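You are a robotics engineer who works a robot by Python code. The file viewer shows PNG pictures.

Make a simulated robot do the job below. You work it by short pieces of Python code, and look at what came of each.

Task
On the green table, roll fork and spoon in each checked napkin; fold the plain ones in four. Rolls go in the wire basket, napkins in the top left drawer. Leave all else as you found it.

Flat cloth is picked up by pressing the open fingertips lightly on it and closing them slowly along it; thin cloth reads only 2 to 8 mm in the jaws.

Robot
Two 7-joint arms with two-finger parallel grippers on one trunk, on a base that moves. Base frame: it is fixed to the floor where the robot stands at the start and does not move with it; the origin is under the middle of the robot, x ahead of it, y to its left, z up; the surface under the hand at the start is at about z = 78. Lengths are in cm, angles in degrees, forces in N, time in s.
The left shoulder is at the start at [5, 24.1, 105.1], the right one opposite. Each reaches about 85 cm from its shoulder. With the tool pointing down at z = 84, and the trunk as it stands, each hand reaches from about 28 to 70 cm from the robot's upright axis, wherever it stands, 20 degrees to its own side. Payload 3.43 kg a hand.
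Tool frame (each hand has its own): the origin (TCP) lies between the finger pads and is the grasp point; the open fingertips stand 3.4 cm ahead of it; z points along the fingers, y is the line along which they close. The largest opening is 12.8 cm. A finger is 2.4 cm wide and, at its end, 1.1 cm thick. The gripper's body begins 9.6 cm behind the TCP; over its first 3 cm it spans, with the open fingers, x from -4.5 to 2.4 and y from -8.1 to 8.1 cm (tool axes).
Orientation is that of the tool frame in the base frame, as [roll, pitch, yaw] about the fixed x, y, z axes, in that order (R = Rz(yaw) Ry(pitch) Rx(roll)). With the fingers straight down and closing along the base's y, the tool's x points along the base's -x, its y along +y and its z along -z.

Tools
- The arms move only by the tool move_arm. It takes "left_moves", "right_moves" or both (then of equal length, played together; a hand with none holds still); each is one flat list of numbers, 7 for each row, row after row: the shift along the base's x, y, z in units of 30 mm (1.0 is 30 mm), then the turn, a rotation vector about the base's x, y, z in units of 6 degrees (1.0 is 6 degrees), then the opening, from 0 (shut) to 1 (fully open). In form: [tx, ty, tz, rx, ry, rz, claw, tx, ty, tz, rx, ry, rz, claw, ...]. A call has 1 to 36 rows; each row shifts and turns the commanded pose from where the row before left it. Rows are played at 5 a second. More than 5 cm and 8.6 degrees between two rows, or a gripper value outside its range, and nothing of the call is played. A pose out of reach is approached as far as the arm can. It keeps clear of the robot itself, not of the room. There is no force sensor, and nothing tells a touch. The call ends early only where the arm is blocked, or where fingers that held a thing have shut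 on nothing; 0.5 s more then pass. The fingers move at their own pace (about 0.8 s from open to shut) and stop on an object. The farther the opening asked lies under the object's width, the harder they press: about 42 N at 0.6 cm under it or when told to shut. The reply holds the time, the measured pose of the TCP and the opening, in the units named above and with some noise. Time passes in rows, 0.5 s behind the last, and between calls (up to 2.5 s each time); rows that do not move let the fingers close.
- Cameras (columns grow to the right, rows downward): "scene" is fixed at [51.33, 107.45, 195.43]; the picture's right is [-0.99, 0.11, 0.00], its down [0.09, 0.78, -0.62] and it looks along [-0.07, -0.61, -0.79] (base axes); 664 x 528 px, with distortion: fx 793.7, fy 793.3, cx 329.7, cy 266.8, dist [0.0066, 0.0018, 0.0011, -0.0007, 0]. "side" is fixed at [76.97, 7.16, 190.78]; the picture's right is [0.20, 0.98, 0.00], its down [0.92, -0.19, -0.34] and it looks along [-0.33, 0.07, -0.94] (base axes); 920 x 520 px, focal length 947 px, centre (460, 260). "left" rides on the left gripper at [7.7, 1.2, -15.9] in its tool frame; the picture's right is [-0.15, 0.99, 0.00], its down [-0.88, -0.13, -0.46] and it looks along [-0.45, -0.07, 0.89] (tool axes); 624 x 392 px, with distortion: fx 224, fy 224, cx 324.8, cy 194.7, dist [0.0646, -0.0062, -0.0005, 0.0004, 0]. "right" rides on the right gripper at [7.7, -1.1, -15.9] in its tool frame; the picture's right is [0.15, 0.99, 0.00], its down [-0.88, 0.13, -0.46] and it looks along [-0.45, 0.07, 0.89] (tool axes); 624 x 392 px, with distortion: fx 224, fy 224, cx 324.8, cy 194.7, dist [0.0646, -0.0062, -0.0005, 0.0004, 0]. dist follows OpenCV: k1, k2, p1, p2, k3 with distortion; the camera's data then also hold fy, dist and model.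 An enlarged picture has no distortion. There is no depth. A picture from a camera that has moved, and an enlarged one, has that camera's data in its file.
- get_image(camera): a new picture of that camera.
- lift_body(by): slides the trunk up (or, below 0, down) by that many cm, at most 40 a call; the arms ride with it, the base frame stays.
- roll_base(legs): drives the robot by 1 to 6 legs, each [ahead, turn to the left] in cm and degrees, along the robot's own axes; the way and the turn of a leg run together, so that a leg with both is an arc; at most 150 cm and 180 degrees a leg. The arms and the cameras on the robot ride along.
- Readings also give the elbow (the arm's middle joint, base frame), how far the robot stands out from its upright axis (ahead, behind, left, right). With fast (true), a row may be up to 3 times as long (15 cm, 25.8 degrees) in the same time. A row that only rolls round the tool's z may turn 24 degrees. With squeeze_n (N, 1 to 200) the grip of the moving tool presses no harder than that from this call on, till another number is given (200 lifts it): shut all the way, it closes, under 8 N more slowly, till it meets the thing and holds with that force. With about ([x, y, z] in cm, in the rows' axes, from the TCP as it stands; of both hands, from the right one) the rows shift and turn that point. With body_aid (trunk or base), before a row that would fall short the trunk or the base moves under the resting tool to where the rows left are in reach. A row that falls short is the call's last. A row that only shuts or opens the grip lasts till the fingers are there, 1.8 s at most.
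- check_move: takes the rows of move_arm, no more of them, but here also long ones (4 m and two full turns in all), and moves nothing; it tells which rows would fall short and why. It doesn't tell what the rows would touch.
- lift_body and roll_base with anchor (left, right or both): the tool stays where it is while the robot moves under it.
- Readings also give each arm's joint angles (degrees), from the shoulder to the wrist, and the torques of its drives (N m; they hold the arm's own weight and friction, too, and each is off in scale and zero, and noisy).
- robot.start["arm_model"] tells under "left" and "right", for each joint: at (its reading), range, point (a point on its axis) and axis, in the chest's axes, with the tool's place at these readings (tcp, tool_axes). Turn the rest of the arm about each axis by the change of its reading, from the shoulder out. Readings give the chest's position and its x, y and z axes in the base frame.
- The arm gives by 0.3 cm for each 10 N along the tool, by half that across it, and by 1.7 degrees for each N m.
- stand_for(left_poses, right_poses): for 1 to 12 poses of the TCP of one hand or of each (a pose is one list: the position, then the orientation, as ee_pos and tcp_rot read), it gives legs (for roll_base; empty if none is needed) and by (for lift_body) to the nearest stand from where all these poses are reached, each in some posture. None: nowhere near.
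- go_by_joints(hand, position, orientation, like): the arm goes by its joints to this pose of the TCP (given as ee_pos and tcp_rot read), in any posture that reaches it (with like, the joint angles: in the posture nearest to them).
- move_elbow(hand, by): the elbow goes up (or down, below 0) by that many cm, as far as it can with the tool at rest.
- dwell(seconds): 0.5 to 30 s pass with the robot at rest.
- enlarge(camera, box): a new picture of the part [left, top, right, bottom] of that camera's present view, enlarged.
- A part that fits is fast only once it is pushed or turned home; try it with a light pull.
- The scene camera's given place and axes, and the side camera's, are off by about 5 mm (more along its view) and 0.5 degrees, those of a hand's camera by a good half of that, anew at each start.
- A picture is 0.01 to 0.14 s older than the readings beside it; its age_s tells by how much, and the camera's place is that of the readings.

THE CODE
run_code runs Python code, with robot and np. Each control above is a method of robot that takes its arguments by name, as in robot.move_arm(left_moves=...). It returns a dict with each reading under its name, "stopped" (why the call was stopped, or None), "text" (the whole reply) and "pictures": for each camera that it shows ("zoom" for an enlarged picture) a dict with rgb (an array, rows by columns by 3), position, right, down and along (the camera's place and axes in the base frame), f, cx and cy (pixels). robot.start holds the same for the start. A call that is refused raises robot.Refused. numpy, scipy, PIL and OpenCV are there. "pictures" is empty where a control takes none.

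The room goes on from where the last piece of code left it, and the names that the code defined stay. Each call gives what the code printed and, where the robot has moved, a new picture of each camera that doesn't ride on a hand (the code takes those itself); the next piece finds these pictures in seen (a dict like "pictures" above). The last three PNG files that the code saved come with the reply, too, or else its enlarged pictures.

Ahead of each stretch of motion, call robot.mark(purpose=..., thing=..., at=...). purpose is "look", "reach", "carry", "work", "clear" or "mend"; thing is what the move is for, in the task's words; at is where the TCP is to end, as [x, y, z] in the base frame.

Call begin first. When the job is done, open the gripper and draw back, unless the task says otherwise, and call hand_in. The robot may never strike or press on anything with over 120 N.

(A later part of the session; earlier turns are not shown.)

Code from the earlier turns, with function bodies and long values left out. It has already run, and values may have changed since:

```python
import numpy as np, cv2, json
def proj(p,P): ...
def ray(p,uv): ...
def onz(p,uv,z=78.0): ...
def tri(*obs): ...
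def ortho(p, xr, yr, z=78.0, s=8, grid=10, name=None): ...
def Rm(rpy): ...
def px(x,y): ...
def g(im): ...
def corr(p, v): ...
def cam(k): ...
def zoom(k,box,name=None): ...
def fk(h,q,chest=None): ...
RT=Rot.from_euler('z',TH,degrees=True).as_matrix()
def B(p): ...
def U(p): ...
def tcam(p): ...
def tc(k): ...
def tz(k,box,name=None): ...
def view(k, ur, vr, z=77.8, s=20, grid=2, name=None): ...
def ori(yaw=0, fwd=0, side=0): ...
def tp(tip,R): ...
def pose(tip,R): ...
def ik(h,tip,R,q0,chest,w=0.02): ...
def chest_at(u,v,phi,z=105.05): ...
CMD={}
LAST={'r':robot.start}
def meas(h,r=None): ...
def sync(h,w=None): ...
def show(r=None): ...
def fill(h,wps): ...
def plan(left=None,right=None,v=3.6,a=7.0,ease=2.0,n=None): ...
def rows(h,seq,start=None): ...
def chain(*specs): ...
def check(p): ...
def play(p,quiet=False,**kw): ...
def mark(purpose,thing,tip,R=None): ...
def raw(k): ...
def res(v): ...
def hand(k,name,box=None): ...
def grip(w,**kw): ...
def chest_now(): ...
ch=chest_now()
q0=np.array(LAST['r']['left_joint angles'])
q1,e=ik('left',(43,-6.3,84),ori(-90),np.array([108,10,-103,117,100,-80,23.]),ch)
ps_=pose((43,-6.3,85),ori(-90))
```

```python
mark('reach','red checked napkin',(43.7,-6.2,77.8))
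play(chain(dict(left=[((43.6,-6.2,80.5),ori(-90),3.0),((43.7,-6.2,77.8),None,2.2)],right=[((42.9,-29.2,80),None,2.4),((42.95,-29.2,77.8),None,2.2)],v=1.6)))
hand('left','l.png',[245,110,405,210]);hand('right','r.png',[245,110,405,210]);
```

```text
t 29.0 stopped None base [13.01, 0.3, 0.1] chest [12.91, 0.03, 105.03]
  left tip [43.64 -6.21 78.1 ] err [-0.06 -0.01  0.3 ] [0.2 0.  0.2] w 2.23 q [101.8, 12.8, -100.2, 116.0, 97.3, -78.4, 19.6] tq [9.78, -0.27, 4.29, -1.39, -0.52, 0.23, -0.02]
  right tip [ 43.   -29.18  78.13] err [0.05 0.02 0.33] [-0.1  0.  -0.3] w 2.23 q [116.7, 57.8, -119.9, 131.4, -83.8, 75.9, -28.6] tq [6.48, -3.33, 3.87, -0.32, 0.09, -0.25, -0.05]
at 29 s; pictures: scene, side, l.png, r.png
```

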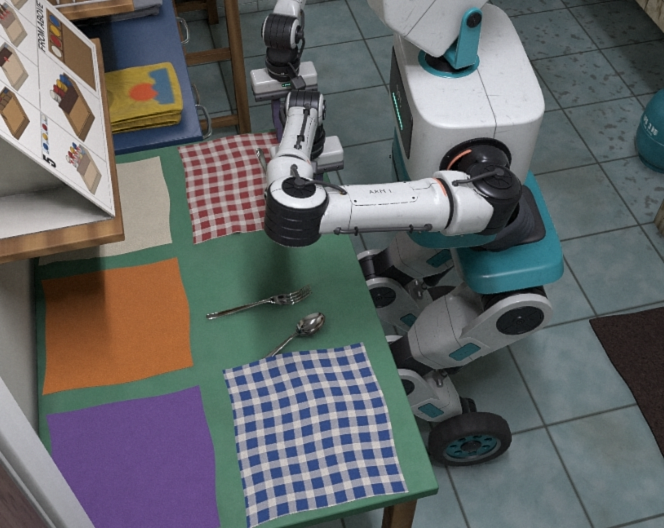

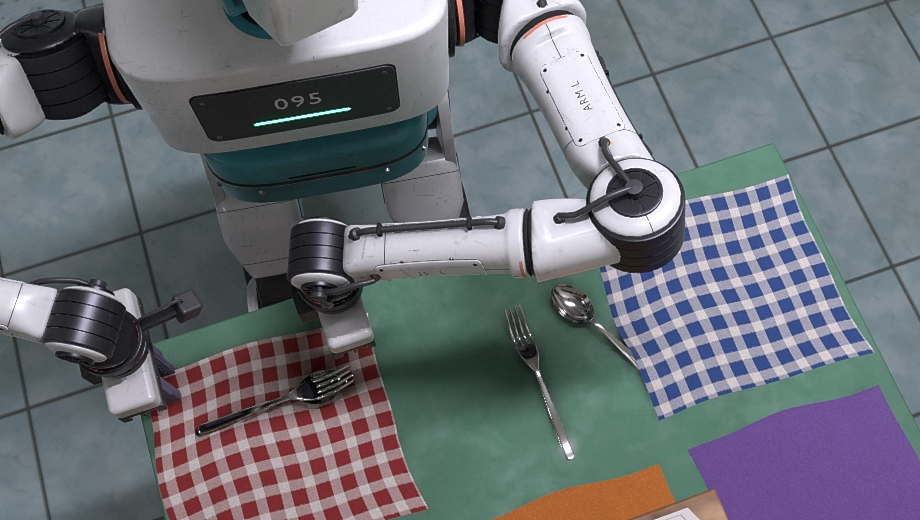

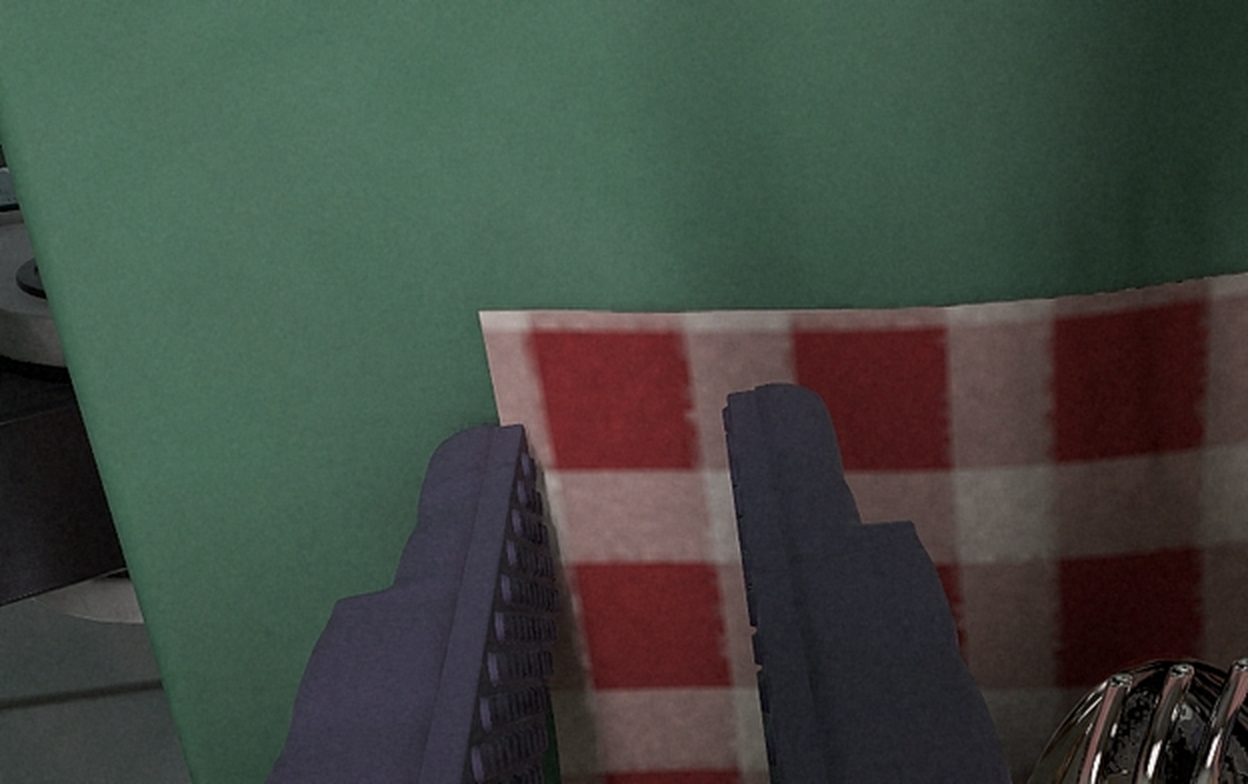

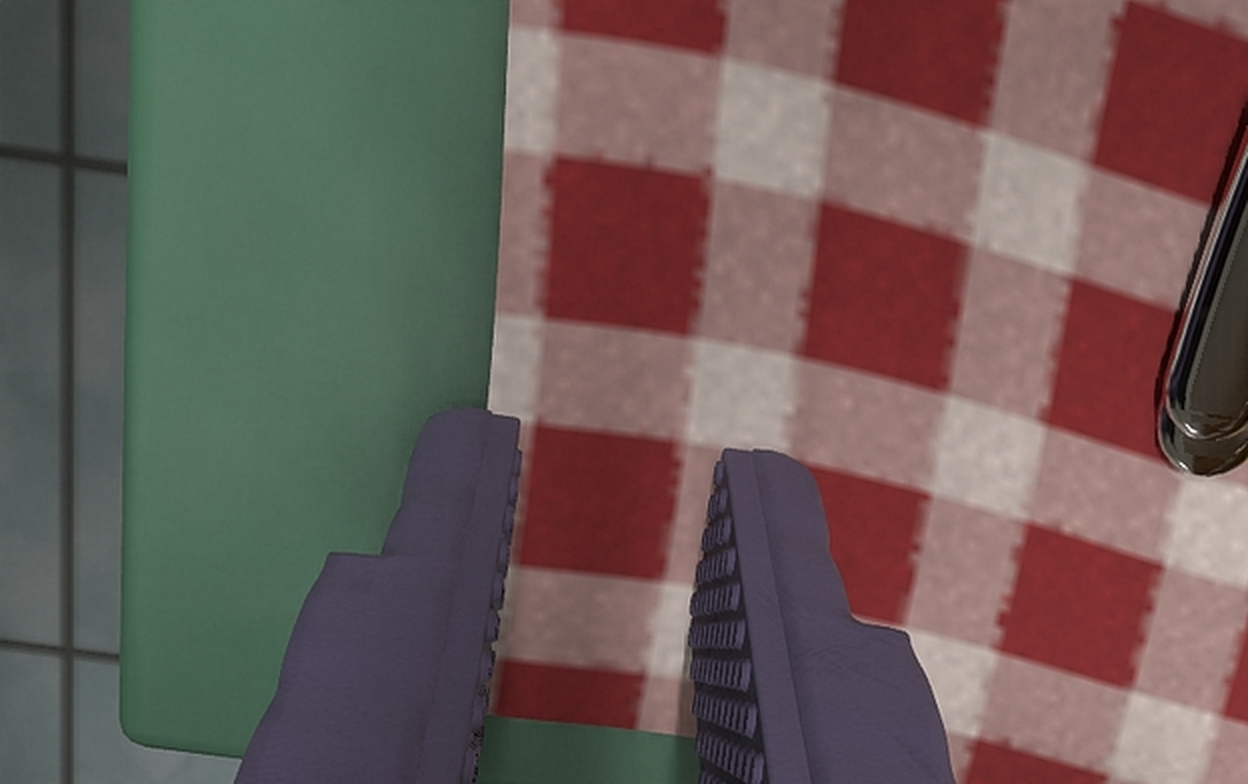

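```python
ZC=78.11
def pinch(hands,n=5,shift=None,z=None,hold=2,**kw):
    p={}
    for h in hands:
        t,R,w=CMD[h]; seq=[]
        for i in range(1,n+1):
            tt=t+(np.asarray(shift[h] if isinstance(shift,dict) else shift,float)*i/n if shift is not None else 0)
            tt=tt.copy()
            if z is not None: tt[2]=z
            seq.append([tt,R,w*(1-i/n)])
        p[h]=seq+[seq[-1]]*hold
    return play(p,**kw)
mark('work','red checked napkin',(43.9,-6.2,78))
pinch(['left','right'],n=5,shift=(0.3,0,0),z=77.96,squeeze_n=30)
hand('left','l.png',[245,110,405,210]);hand('right','r.png',[245,110,405,210]);
```

```text
STOPPED t: 32.3
left_ee_pos: [44.37, -0.11, 81.53]
left_tcp_rot: [179.9, -0.3, 98.0]
left_grip_width: 0.43
left_joint angles: [101.8, 12.7, -100.1, 115.7, 97.3, -78.7, 19.2]
left_joint torques: [11.01, 0.33, 6.05, -0.5, 0.0, -0.02, 0.03]
left_elbow: [48.1, 29.0, 110.9]
right_ee_pos: [46.84, -22.83, 81.57]
right_tcp_rot: [-179.7, 0.0, 98.3]
right_grip_width: 0.14
right_joint angles: [116.7, 57.5, -119.5, 130.9, -83.3, 76.1, -29.3]
right_joint torques: [8.69, -2.48, 5.46, -0.74, -0.02, 0.1, -0.04]
right_elbow: [34.6, -49.3, 112.2]
left joints allow a turn about the tool's z of: [190.0, -190.0]
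right joints allow a turn about the tool's z of: [200.0, -140.0]
trunk travel left (down, up): [-22.1, 18.0]
robot x, y, heading: [13.02, 0.3, 0.1]
stands out: [41.0, 28.0, 35.0, 56.0]
chest position: [13.0, 0.0, 104.97]
chest axes: [[1.0, 0.0, 0.0001], [0.0, 1.0, -0.0001], [-0.0001, 0.0001, 1.0]]
stopped in row 4 (right hand): the held thing left the tool; the commanded pose is now the measured one
t 32.3 stopped stopped in row 4 (right hand): the held thing left the tool; the commanded pose is now the measured one base [13.02, 0.3, 0.1] chest [13.0, 0.0, 104.97]
  left tip [43.93 -6.27 78.13] err [-0.07 -0.07  0.17] [ 0.3 -0.1 -0. ] w 0.43 q [101.8, 12.7, -100.1, 115.7, 97.3, -78.7, 19.2] tq [11.01, 0.33, 6.05, -0.5, 0.0, -0.02, 0.03]
  right tip [ 43.19 -29.13  78.17] err [-0.06  0.07  0.21] [-0.   0.3  0.3] w 0.14 q [116.7, 57.5, -119.5, 130.9, -83.3, 76.1, -29.3] tq [8.69, -2.48, 5.46, -0.74, -0.02, 0.1, -0.04]
Traceback (most recent call last):
  File "code25", line 15, in <module>
    pinch(['left','right'],n=5,shift=(0.3,0,0),z=77.96,squeeze_n=30)
    ~~~~~^^^^^^^^^^^^^^^^^^^^^^^^^^^^^^^^^^^^^^^^^^^^^^^^^^^^^^^^^^^
  File "code25", line 13, in pinch
    return play(p,**kw)
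  File "code14", line 67, in play
    if r['stopped']: print('STOPPED',r['text']); show(); raise RuntimeError('stopped')
                                                         ^^^^^^^^^^^^^^^^^^^^^^^^^^^^^
RuntimeError: stopped
at 32 s; pictures: scene, side
```

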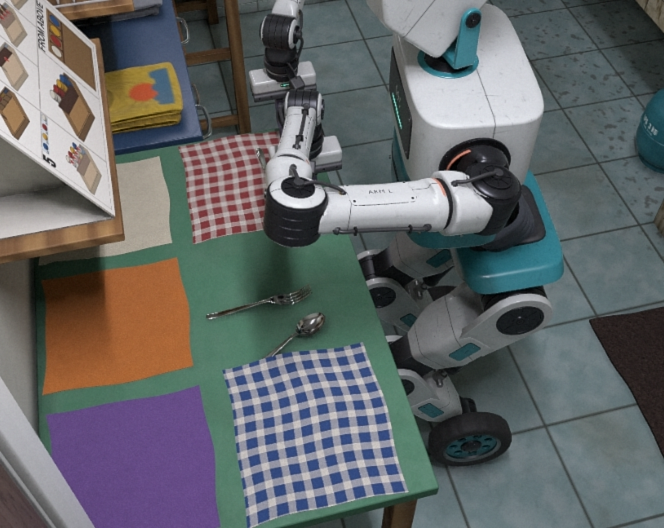

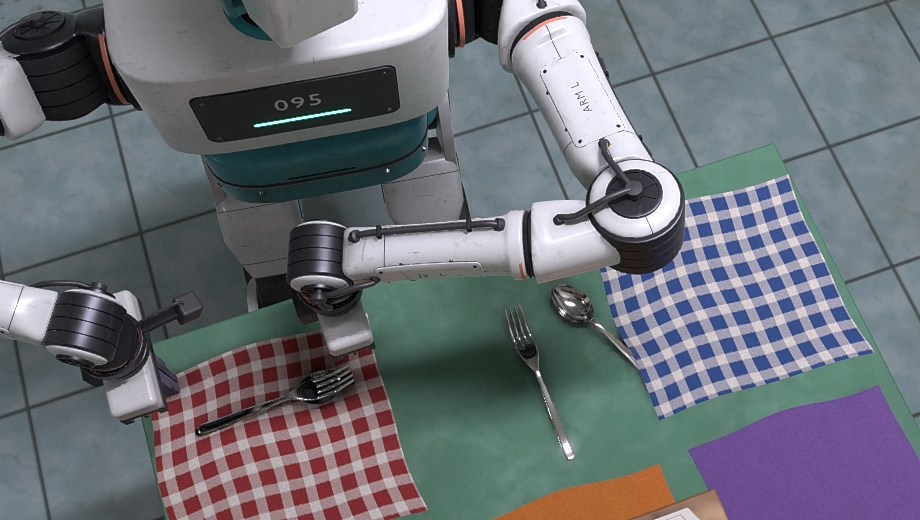

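```python
hand('left','l.png',[245,110,405,210]);hand('right','r.png',[245,110,405,210]);
view('side',(38,56),(-36,0),z=78.0,s=30,name='o1.png');
```

```text
at 32 s; pictures: l.png, r.png, o1.png
```

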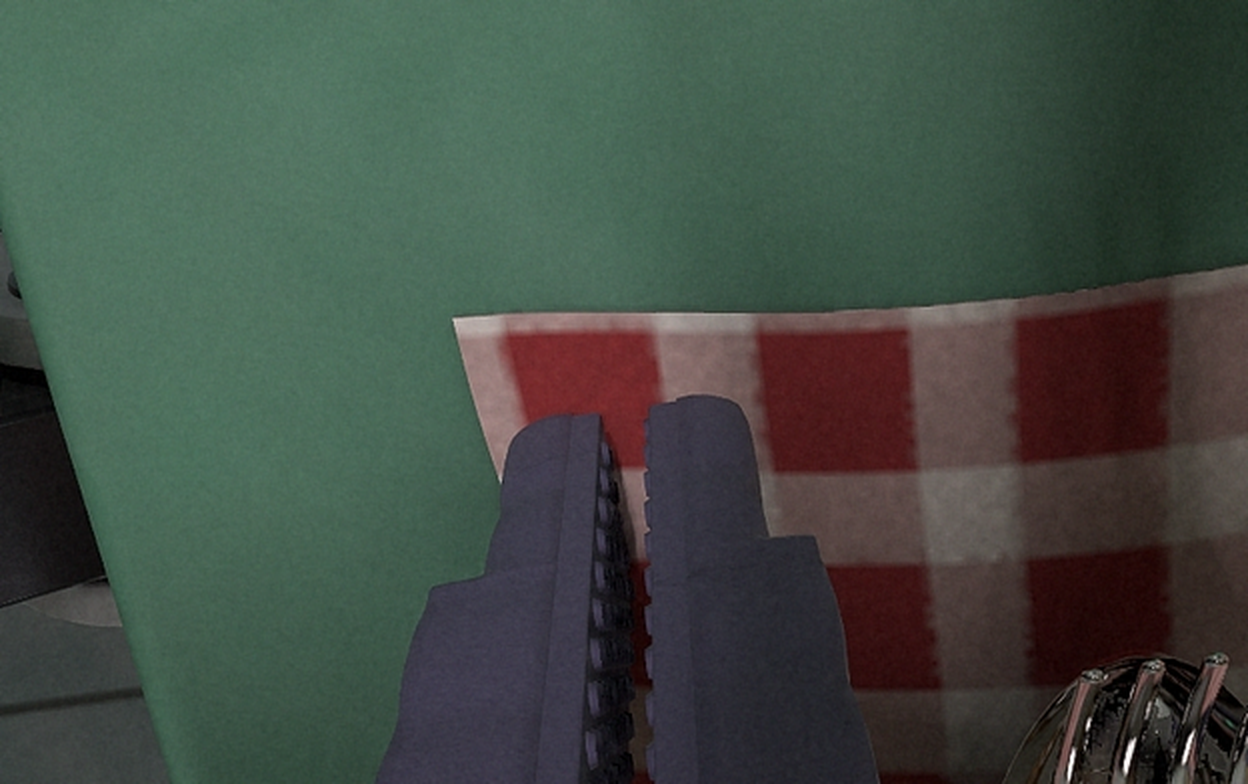

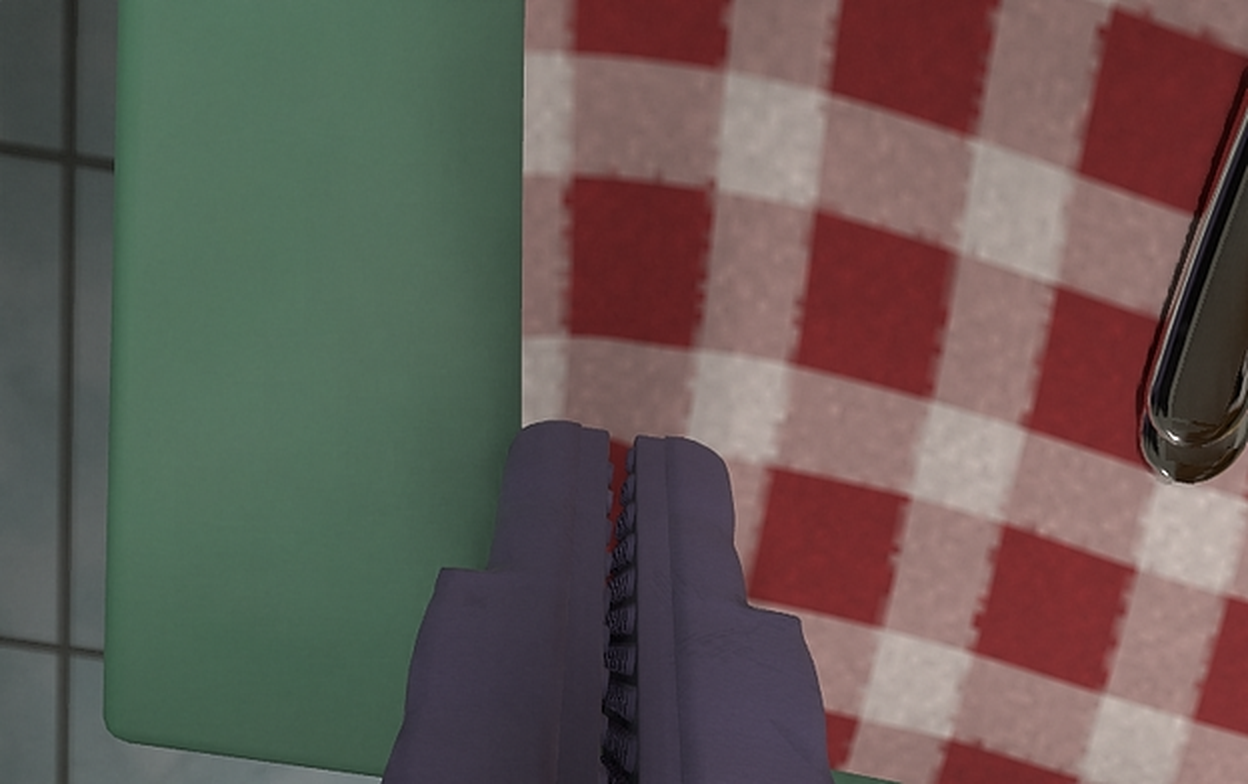

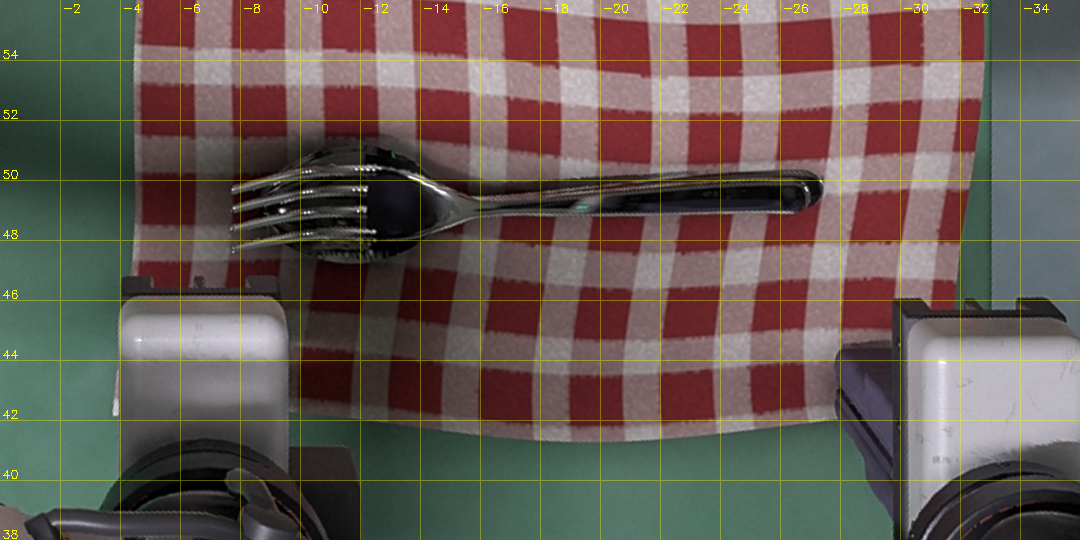

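```python
sync('left',0.43); sync('right',0.14)
mark('mend','red checked napkin',(44.3,-5.8,78))
Rd=ori(-90)
play(chain(dict(left=[((44.0,-6.1,78.7),Rd,1.0),((44.2,-5.7,78.8),Rd,5.2)],right=[((43.3,-29.3,78.7),Rd,1.0),((44.3,-29.6,78.8),Rd,4.4)],n=4),
           dict(left=[((44.2,-5.7,77.9),)],right=[((44.3,-29.6,77.92),)],n=3)))
hand('left','l.png',[245,110,405,210]);hand('right','r.png',[245,110,405,210]);
```

```text
t 33.8 stopped None base [13.02, 0.3, 0.1] chest [12.94, 0.02, 105.02]
  left tip [44.23 -5.7  78.1 ] err [0.03 0.   0.2 ] [ 0.  -0.2 -0. ] w 5.15 q [101.6, 14.2, -100.2, 116.4, 96.8, -78.6, 18.6] tq [9.73, -0.15, 4.65, -0.58, -0.22, 0.23, 0.0]
  right tip [ 44.36 -29.66  78.14] err [ 0.06 -0.06  0.22] [-0.1 -0.1 -0.1] w 4.39 q [115.8, 57.3, -119.2, 128.6, -83.6, 76.1, -30.9] tq [6.95, -3.08, 4.25, -0.29, -0.04, -0.34, 0.01]
at 34 s; pictures: scene, side, l.png, r.png
```

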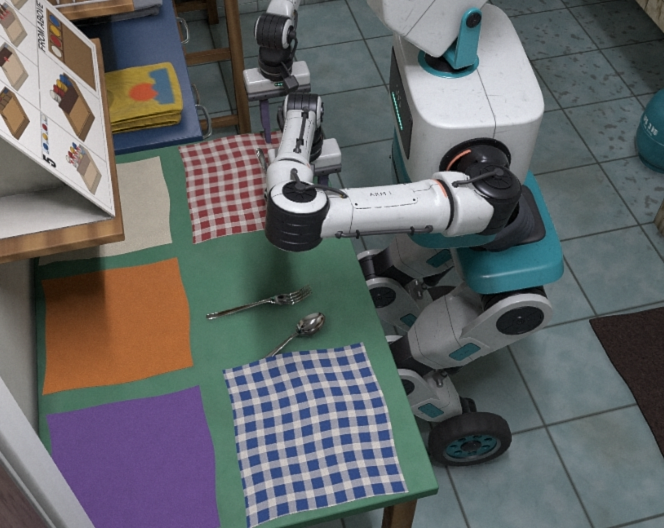

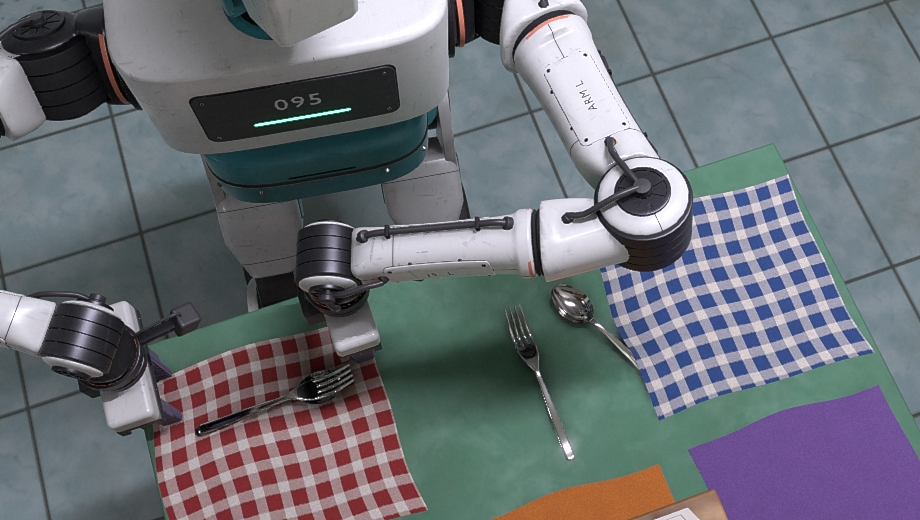

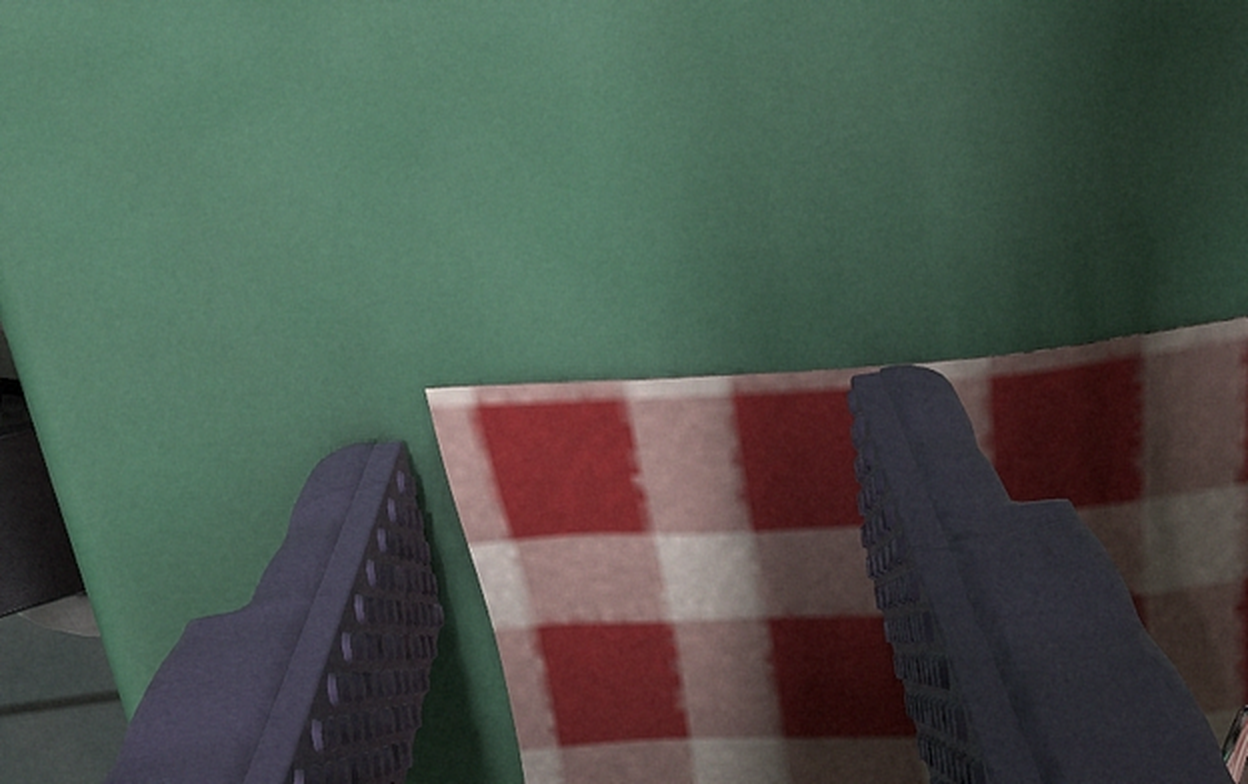

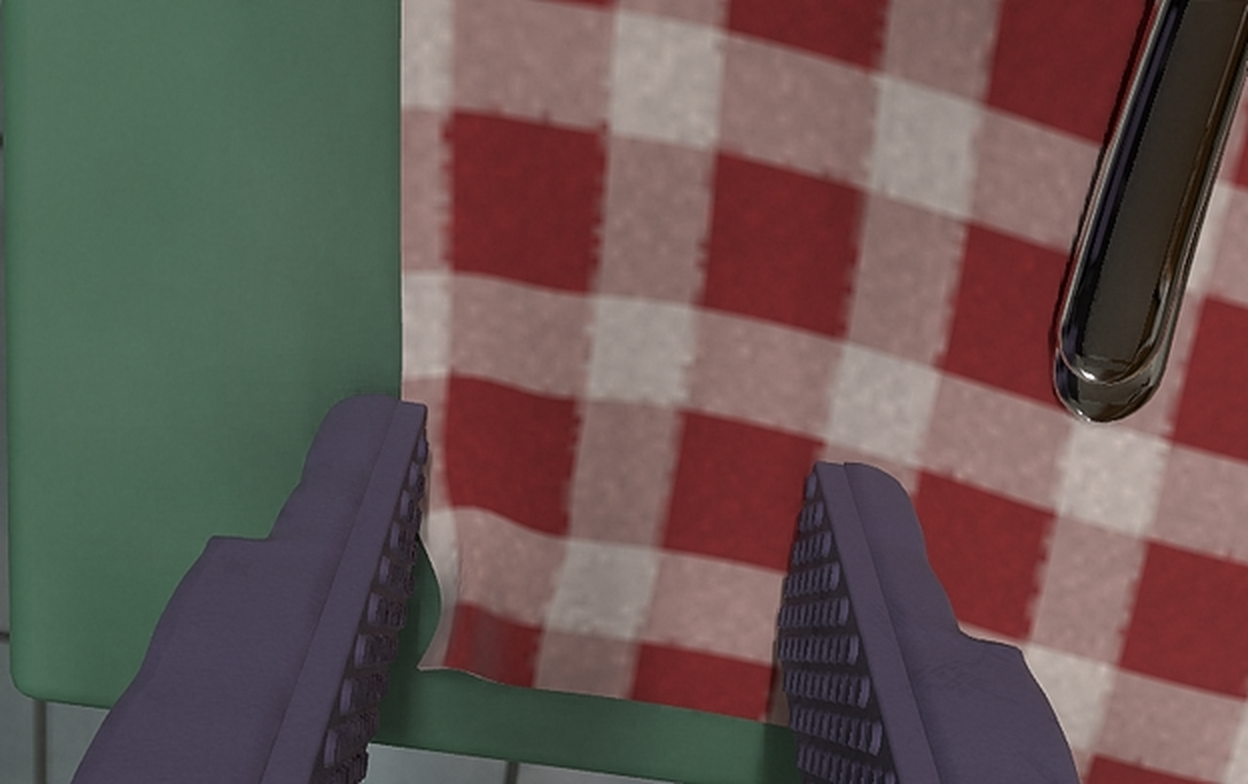

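```python
def sweep(hands,w1,n,dirn,frac=0.5,**kw):
    # close to w1 while the hand shifts, so that the finger on side dirn stays nearly still
    p={}
    for h in hands:
        t,R,w=CMD[h]; d=np.asarray(dirn[h] if isinstance(dirn,dict) else dirn,float)
        ww=w1[h] if isinstance(w1,dict) else w1
        W=[w+(ww-w)*min(i,n)/n for i in range(1,n+2)]; Wl=[w]+W[:-1]
        p[h]=[[t+d*(w-(0.5*a+0.5*b))*frac,R,a] for a,b in zip(W,Wl)]
    return play(p,**kw)
mark('work','red checked napkin',(46.5,-5.7,78))
sweep(['left','right'],2.0,6,(1,0,0),frac=0.45)
hand('left','l.png',[245,110,405,210]);hand('right','r.png',[245,110,405,210]);
```

```text
t 35.5 stopped None base [13.01, 0.3, 0.1] chest [12.89, 0.01, 104.99]
  left tip [45.52 -5.73 78.1 ] err [-0.12 -0.03  0.2 ] [ 0.1 -0.2 -0. ] w 1.84 q [101.3, 14.7, -100.3, 114.2, 97.0, -79.1, 15.9] tq [10.71, 1.55, 5.07, -1.78, -0.62, -0.31, -0.07]
  right tip [ 45.19 -29.57  78.13] err [-0.19  0.03  0.21] [-0.1  0.1 -0. ] w 1.87 q [115.2, 56.0, -118.7, 126.5, -82.9, 76.1, -31.9] tq [8.01, -3.02, 5.08, -1.9, -1.07, -0.84, -0.03]
at 36 s; pictures: scene, side, l.png, r.png
```

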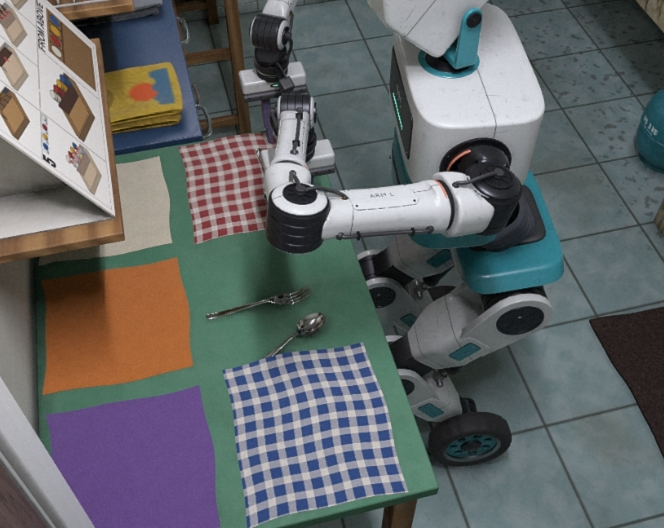

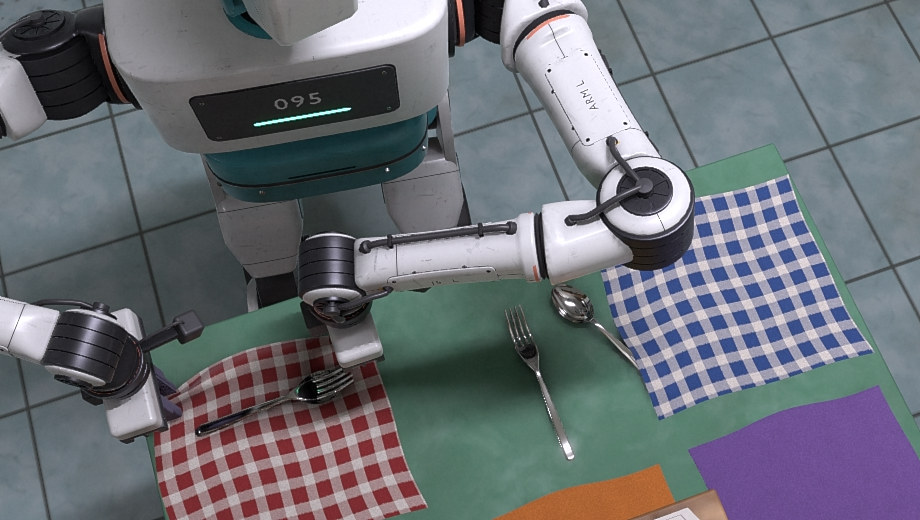

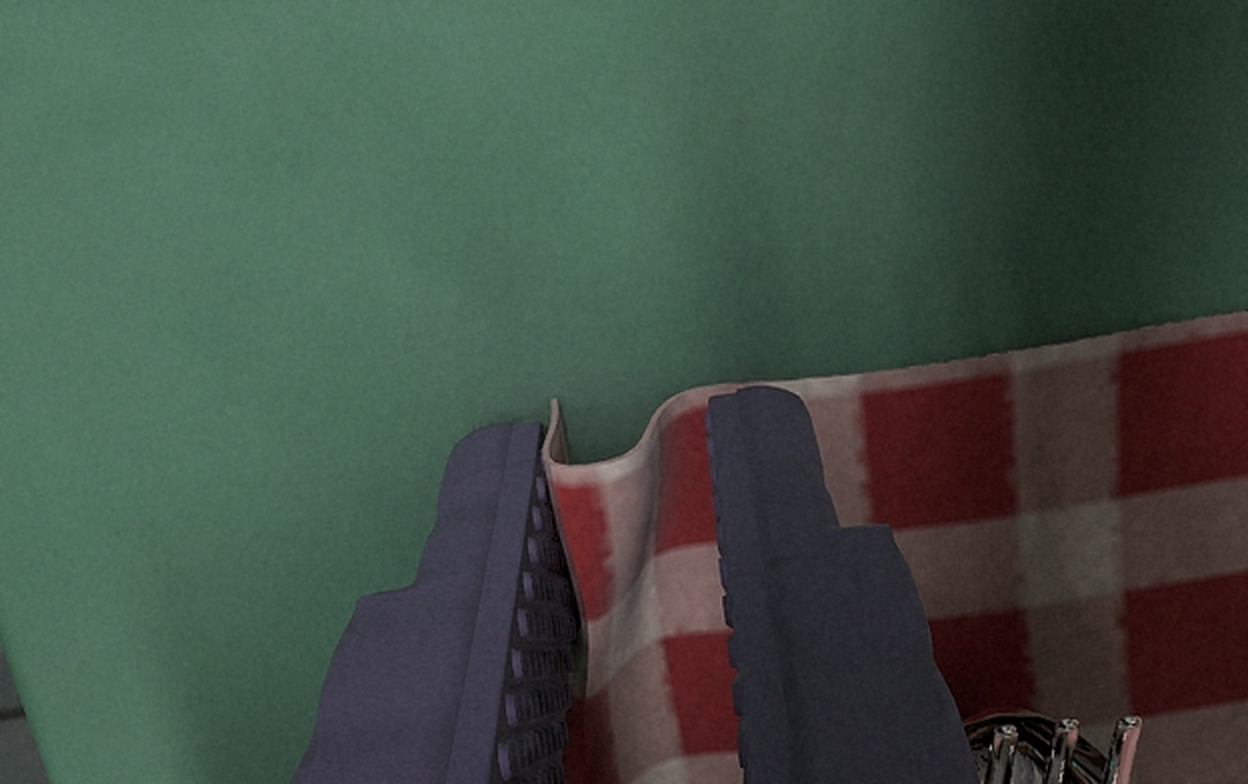

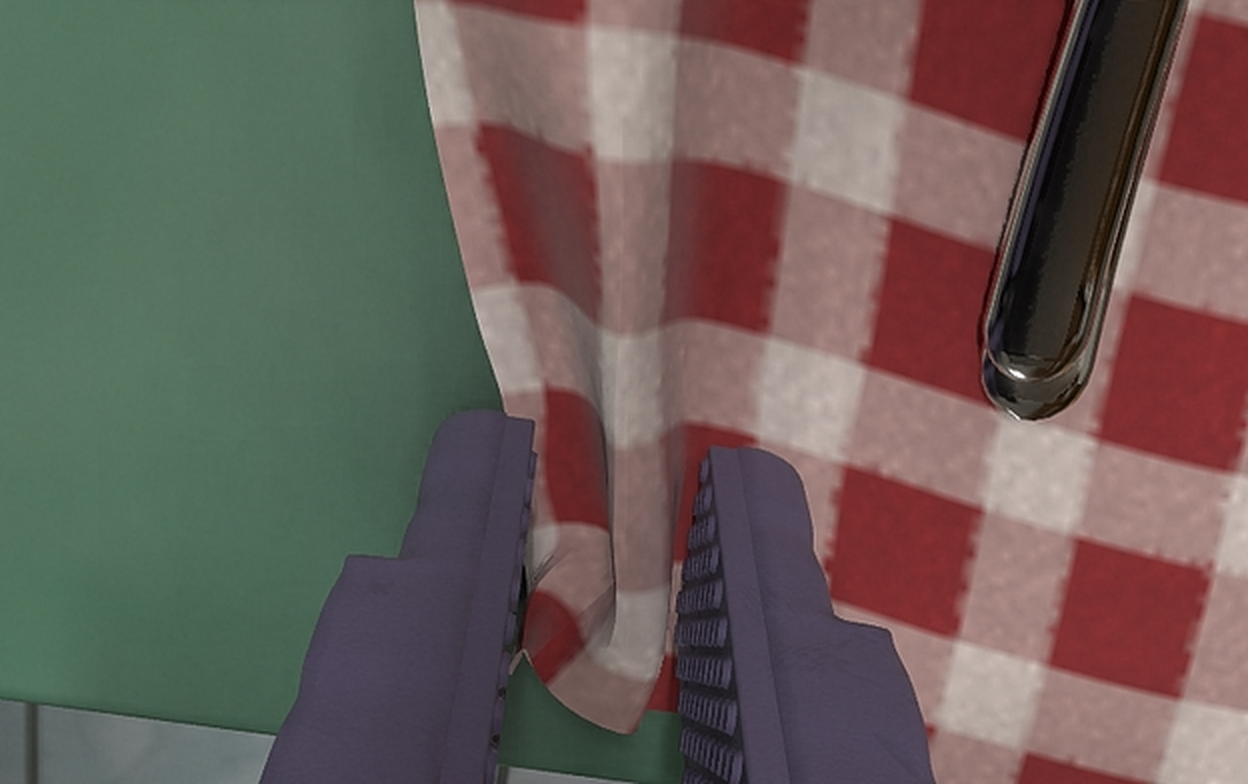

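```python
def safe(f,*a,**k):
    try: return f(*a,**k)
    except RuntimeError:
        for h in ('left','right'): sync(h)
p={h:[[CMD[h][0]+np.array([0.3,0,0.05]),CMD[h][1],0.0]]*3 for h in ('left','right')}
play(p,squeeze_n=20)
hand('left','l.png',[245,110,405,210]);hand('right','r.png',[245,110,405,210]);
```

```text
t 37.1 stopped None base [13.02, 0.3, 0.1] chest [12.97, 0.02, 104.99]
  left tip [46.08 -5.74 78.1 ] err [ 0.14 -0.04  0.15] [-0.1 -0.5  0.1] w 0.22 q [101.2, 15.0, -100.3, 113.8, 96.6, -79.1, 15.4] tq [10.43, -0.4, 5.08, 0.31, 0.54, 0.03, 0.02]
  right tip [ 45.74 -29.57  78.14] err [0.06 0.03 0.17] [ 0.1  0.  -0. ] w 0.22 q [114.9, 55.6, -118.5, 125.5, -82.8, 76.0, -32.5] tq [8.61, -1.63, 4.58, -0.4, -0.35, 0.05, -0.05]
at 37 s; pictures: scene, side, l.png, r.png
```

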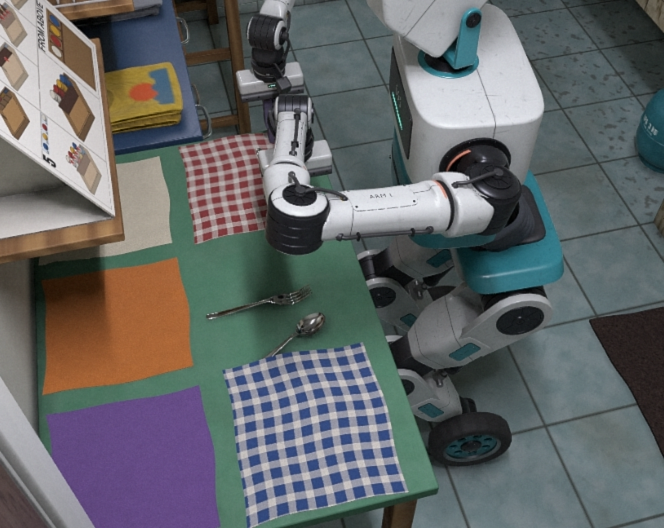

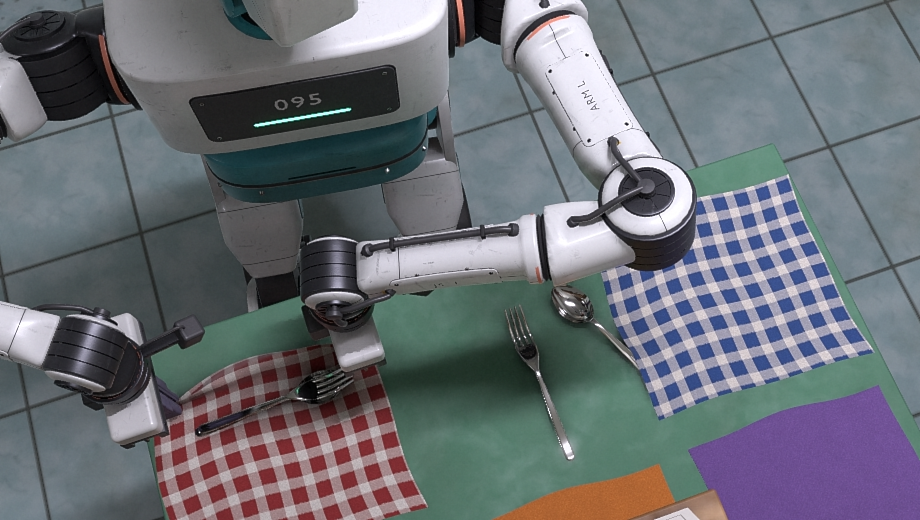

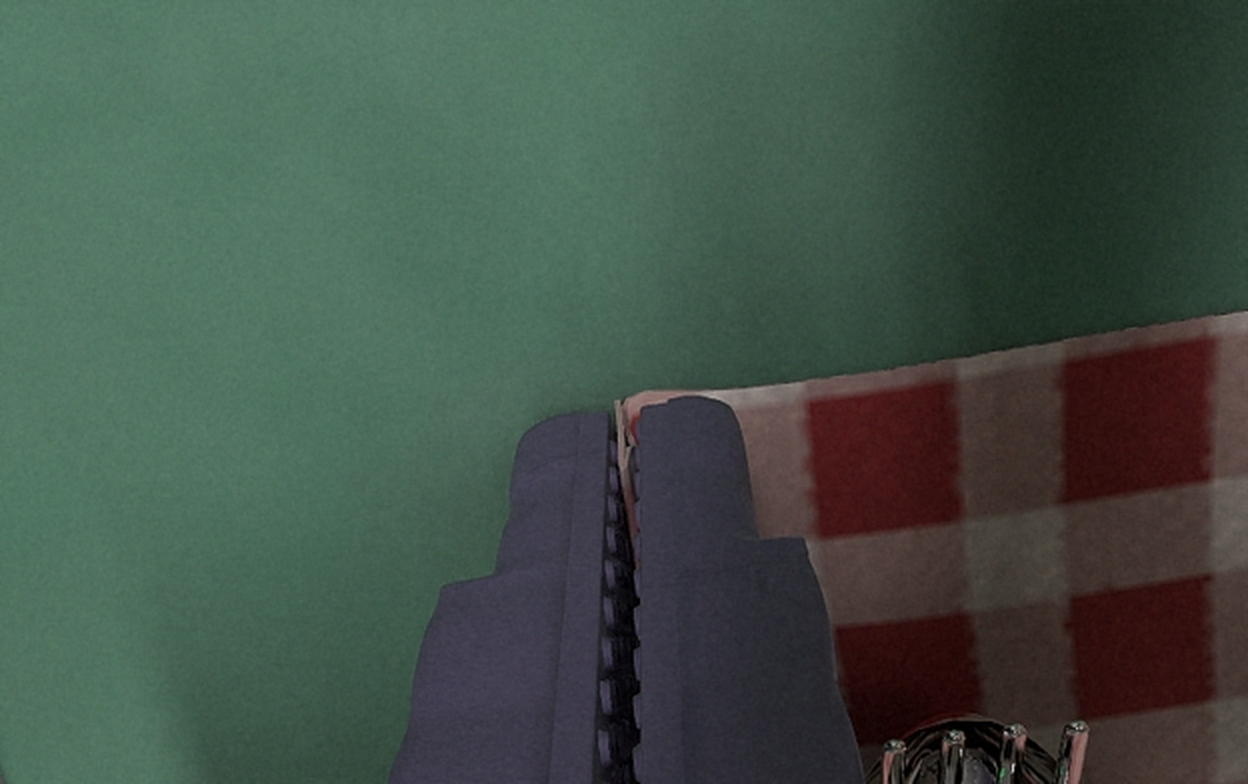

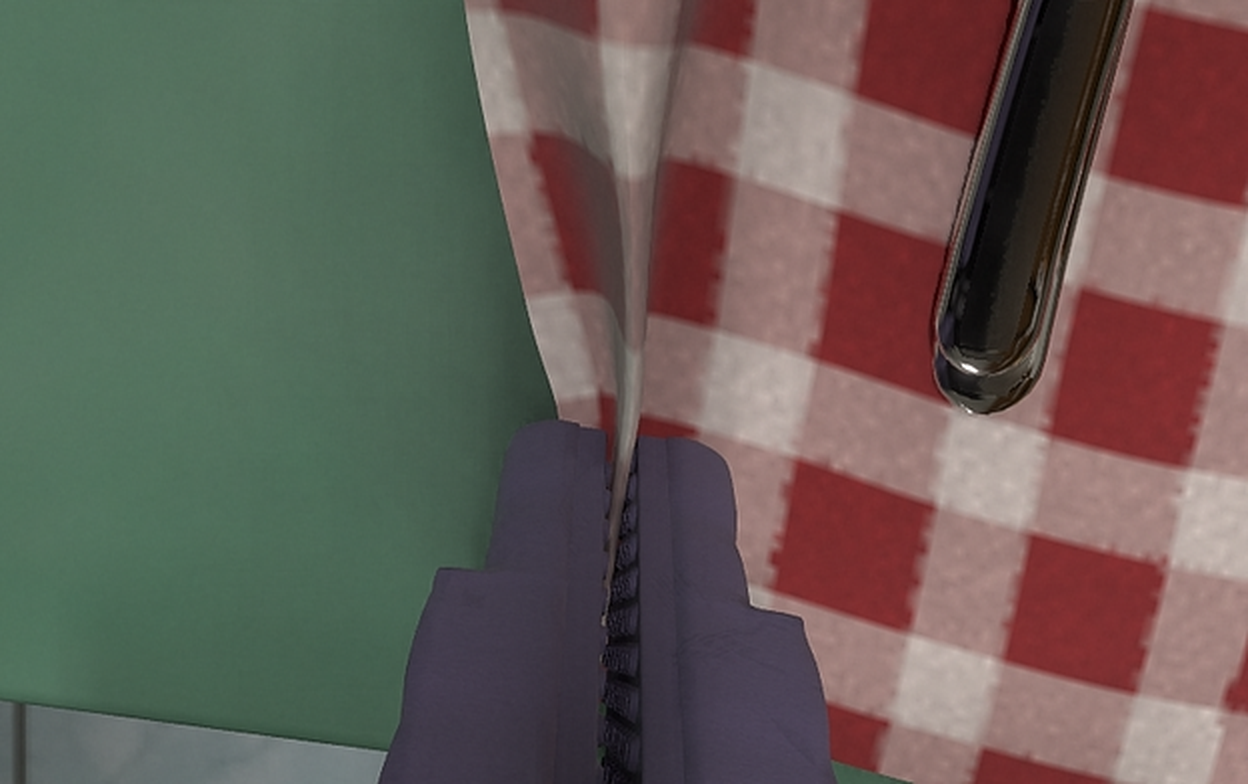

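```python
mark('work','red checked napkin',(49,-5.8,81.2))
R1=ori(-90,fwd=-10);R2=ori(-90,fwd=-28)
p=chain(dict(left=[((46.7,-5.6,79.8),R1),((48.8,-5.5,81.2),R2)],right=[((46.5,-29.7,79.8),R1),((48.8,-29.8,81.0),R2)],v=1.0,a=4))
check(p); play(p)
hand('left','l.png',[205,70,445,220]);hand('right','r.png',[170,10,490,210]);
view('side',(38,58),(-36,0),z=80.0,s=30,name='o1.png');
```

```text
check: 9 rows; every row is in reach
t 39.4 stopped None base [13.02, 0.3, 0.1] chest [12.99, -0.0, 104.8]
  left tip [48.78 -5.53 81.15] err [-0.02 -0.03 -0.05] [ 0.1 -0.2  0.1] w 0.22 q [93.9, 14.7, -95.0, 82.9, 121.2, -93.4, -14.0] tq [14.08, -0.01, 6.57, -0.38, 0.29, -0.33, 0.06]
  right tip [ 48.83 -29.8   80.92] err [ 0.03  0.   -0.08] [-0.2 -0.1 -0.1] w 0.22 q [107.5, 35.2, -116.5, 86.6, -57.5, 97.7, -52.9] tq [14.68, -0.54, 5.78, -0.92, 0.14, 0.4, 0.04]
at 39 s; pictures: scene, side, l.png, r.png, o1.png
```

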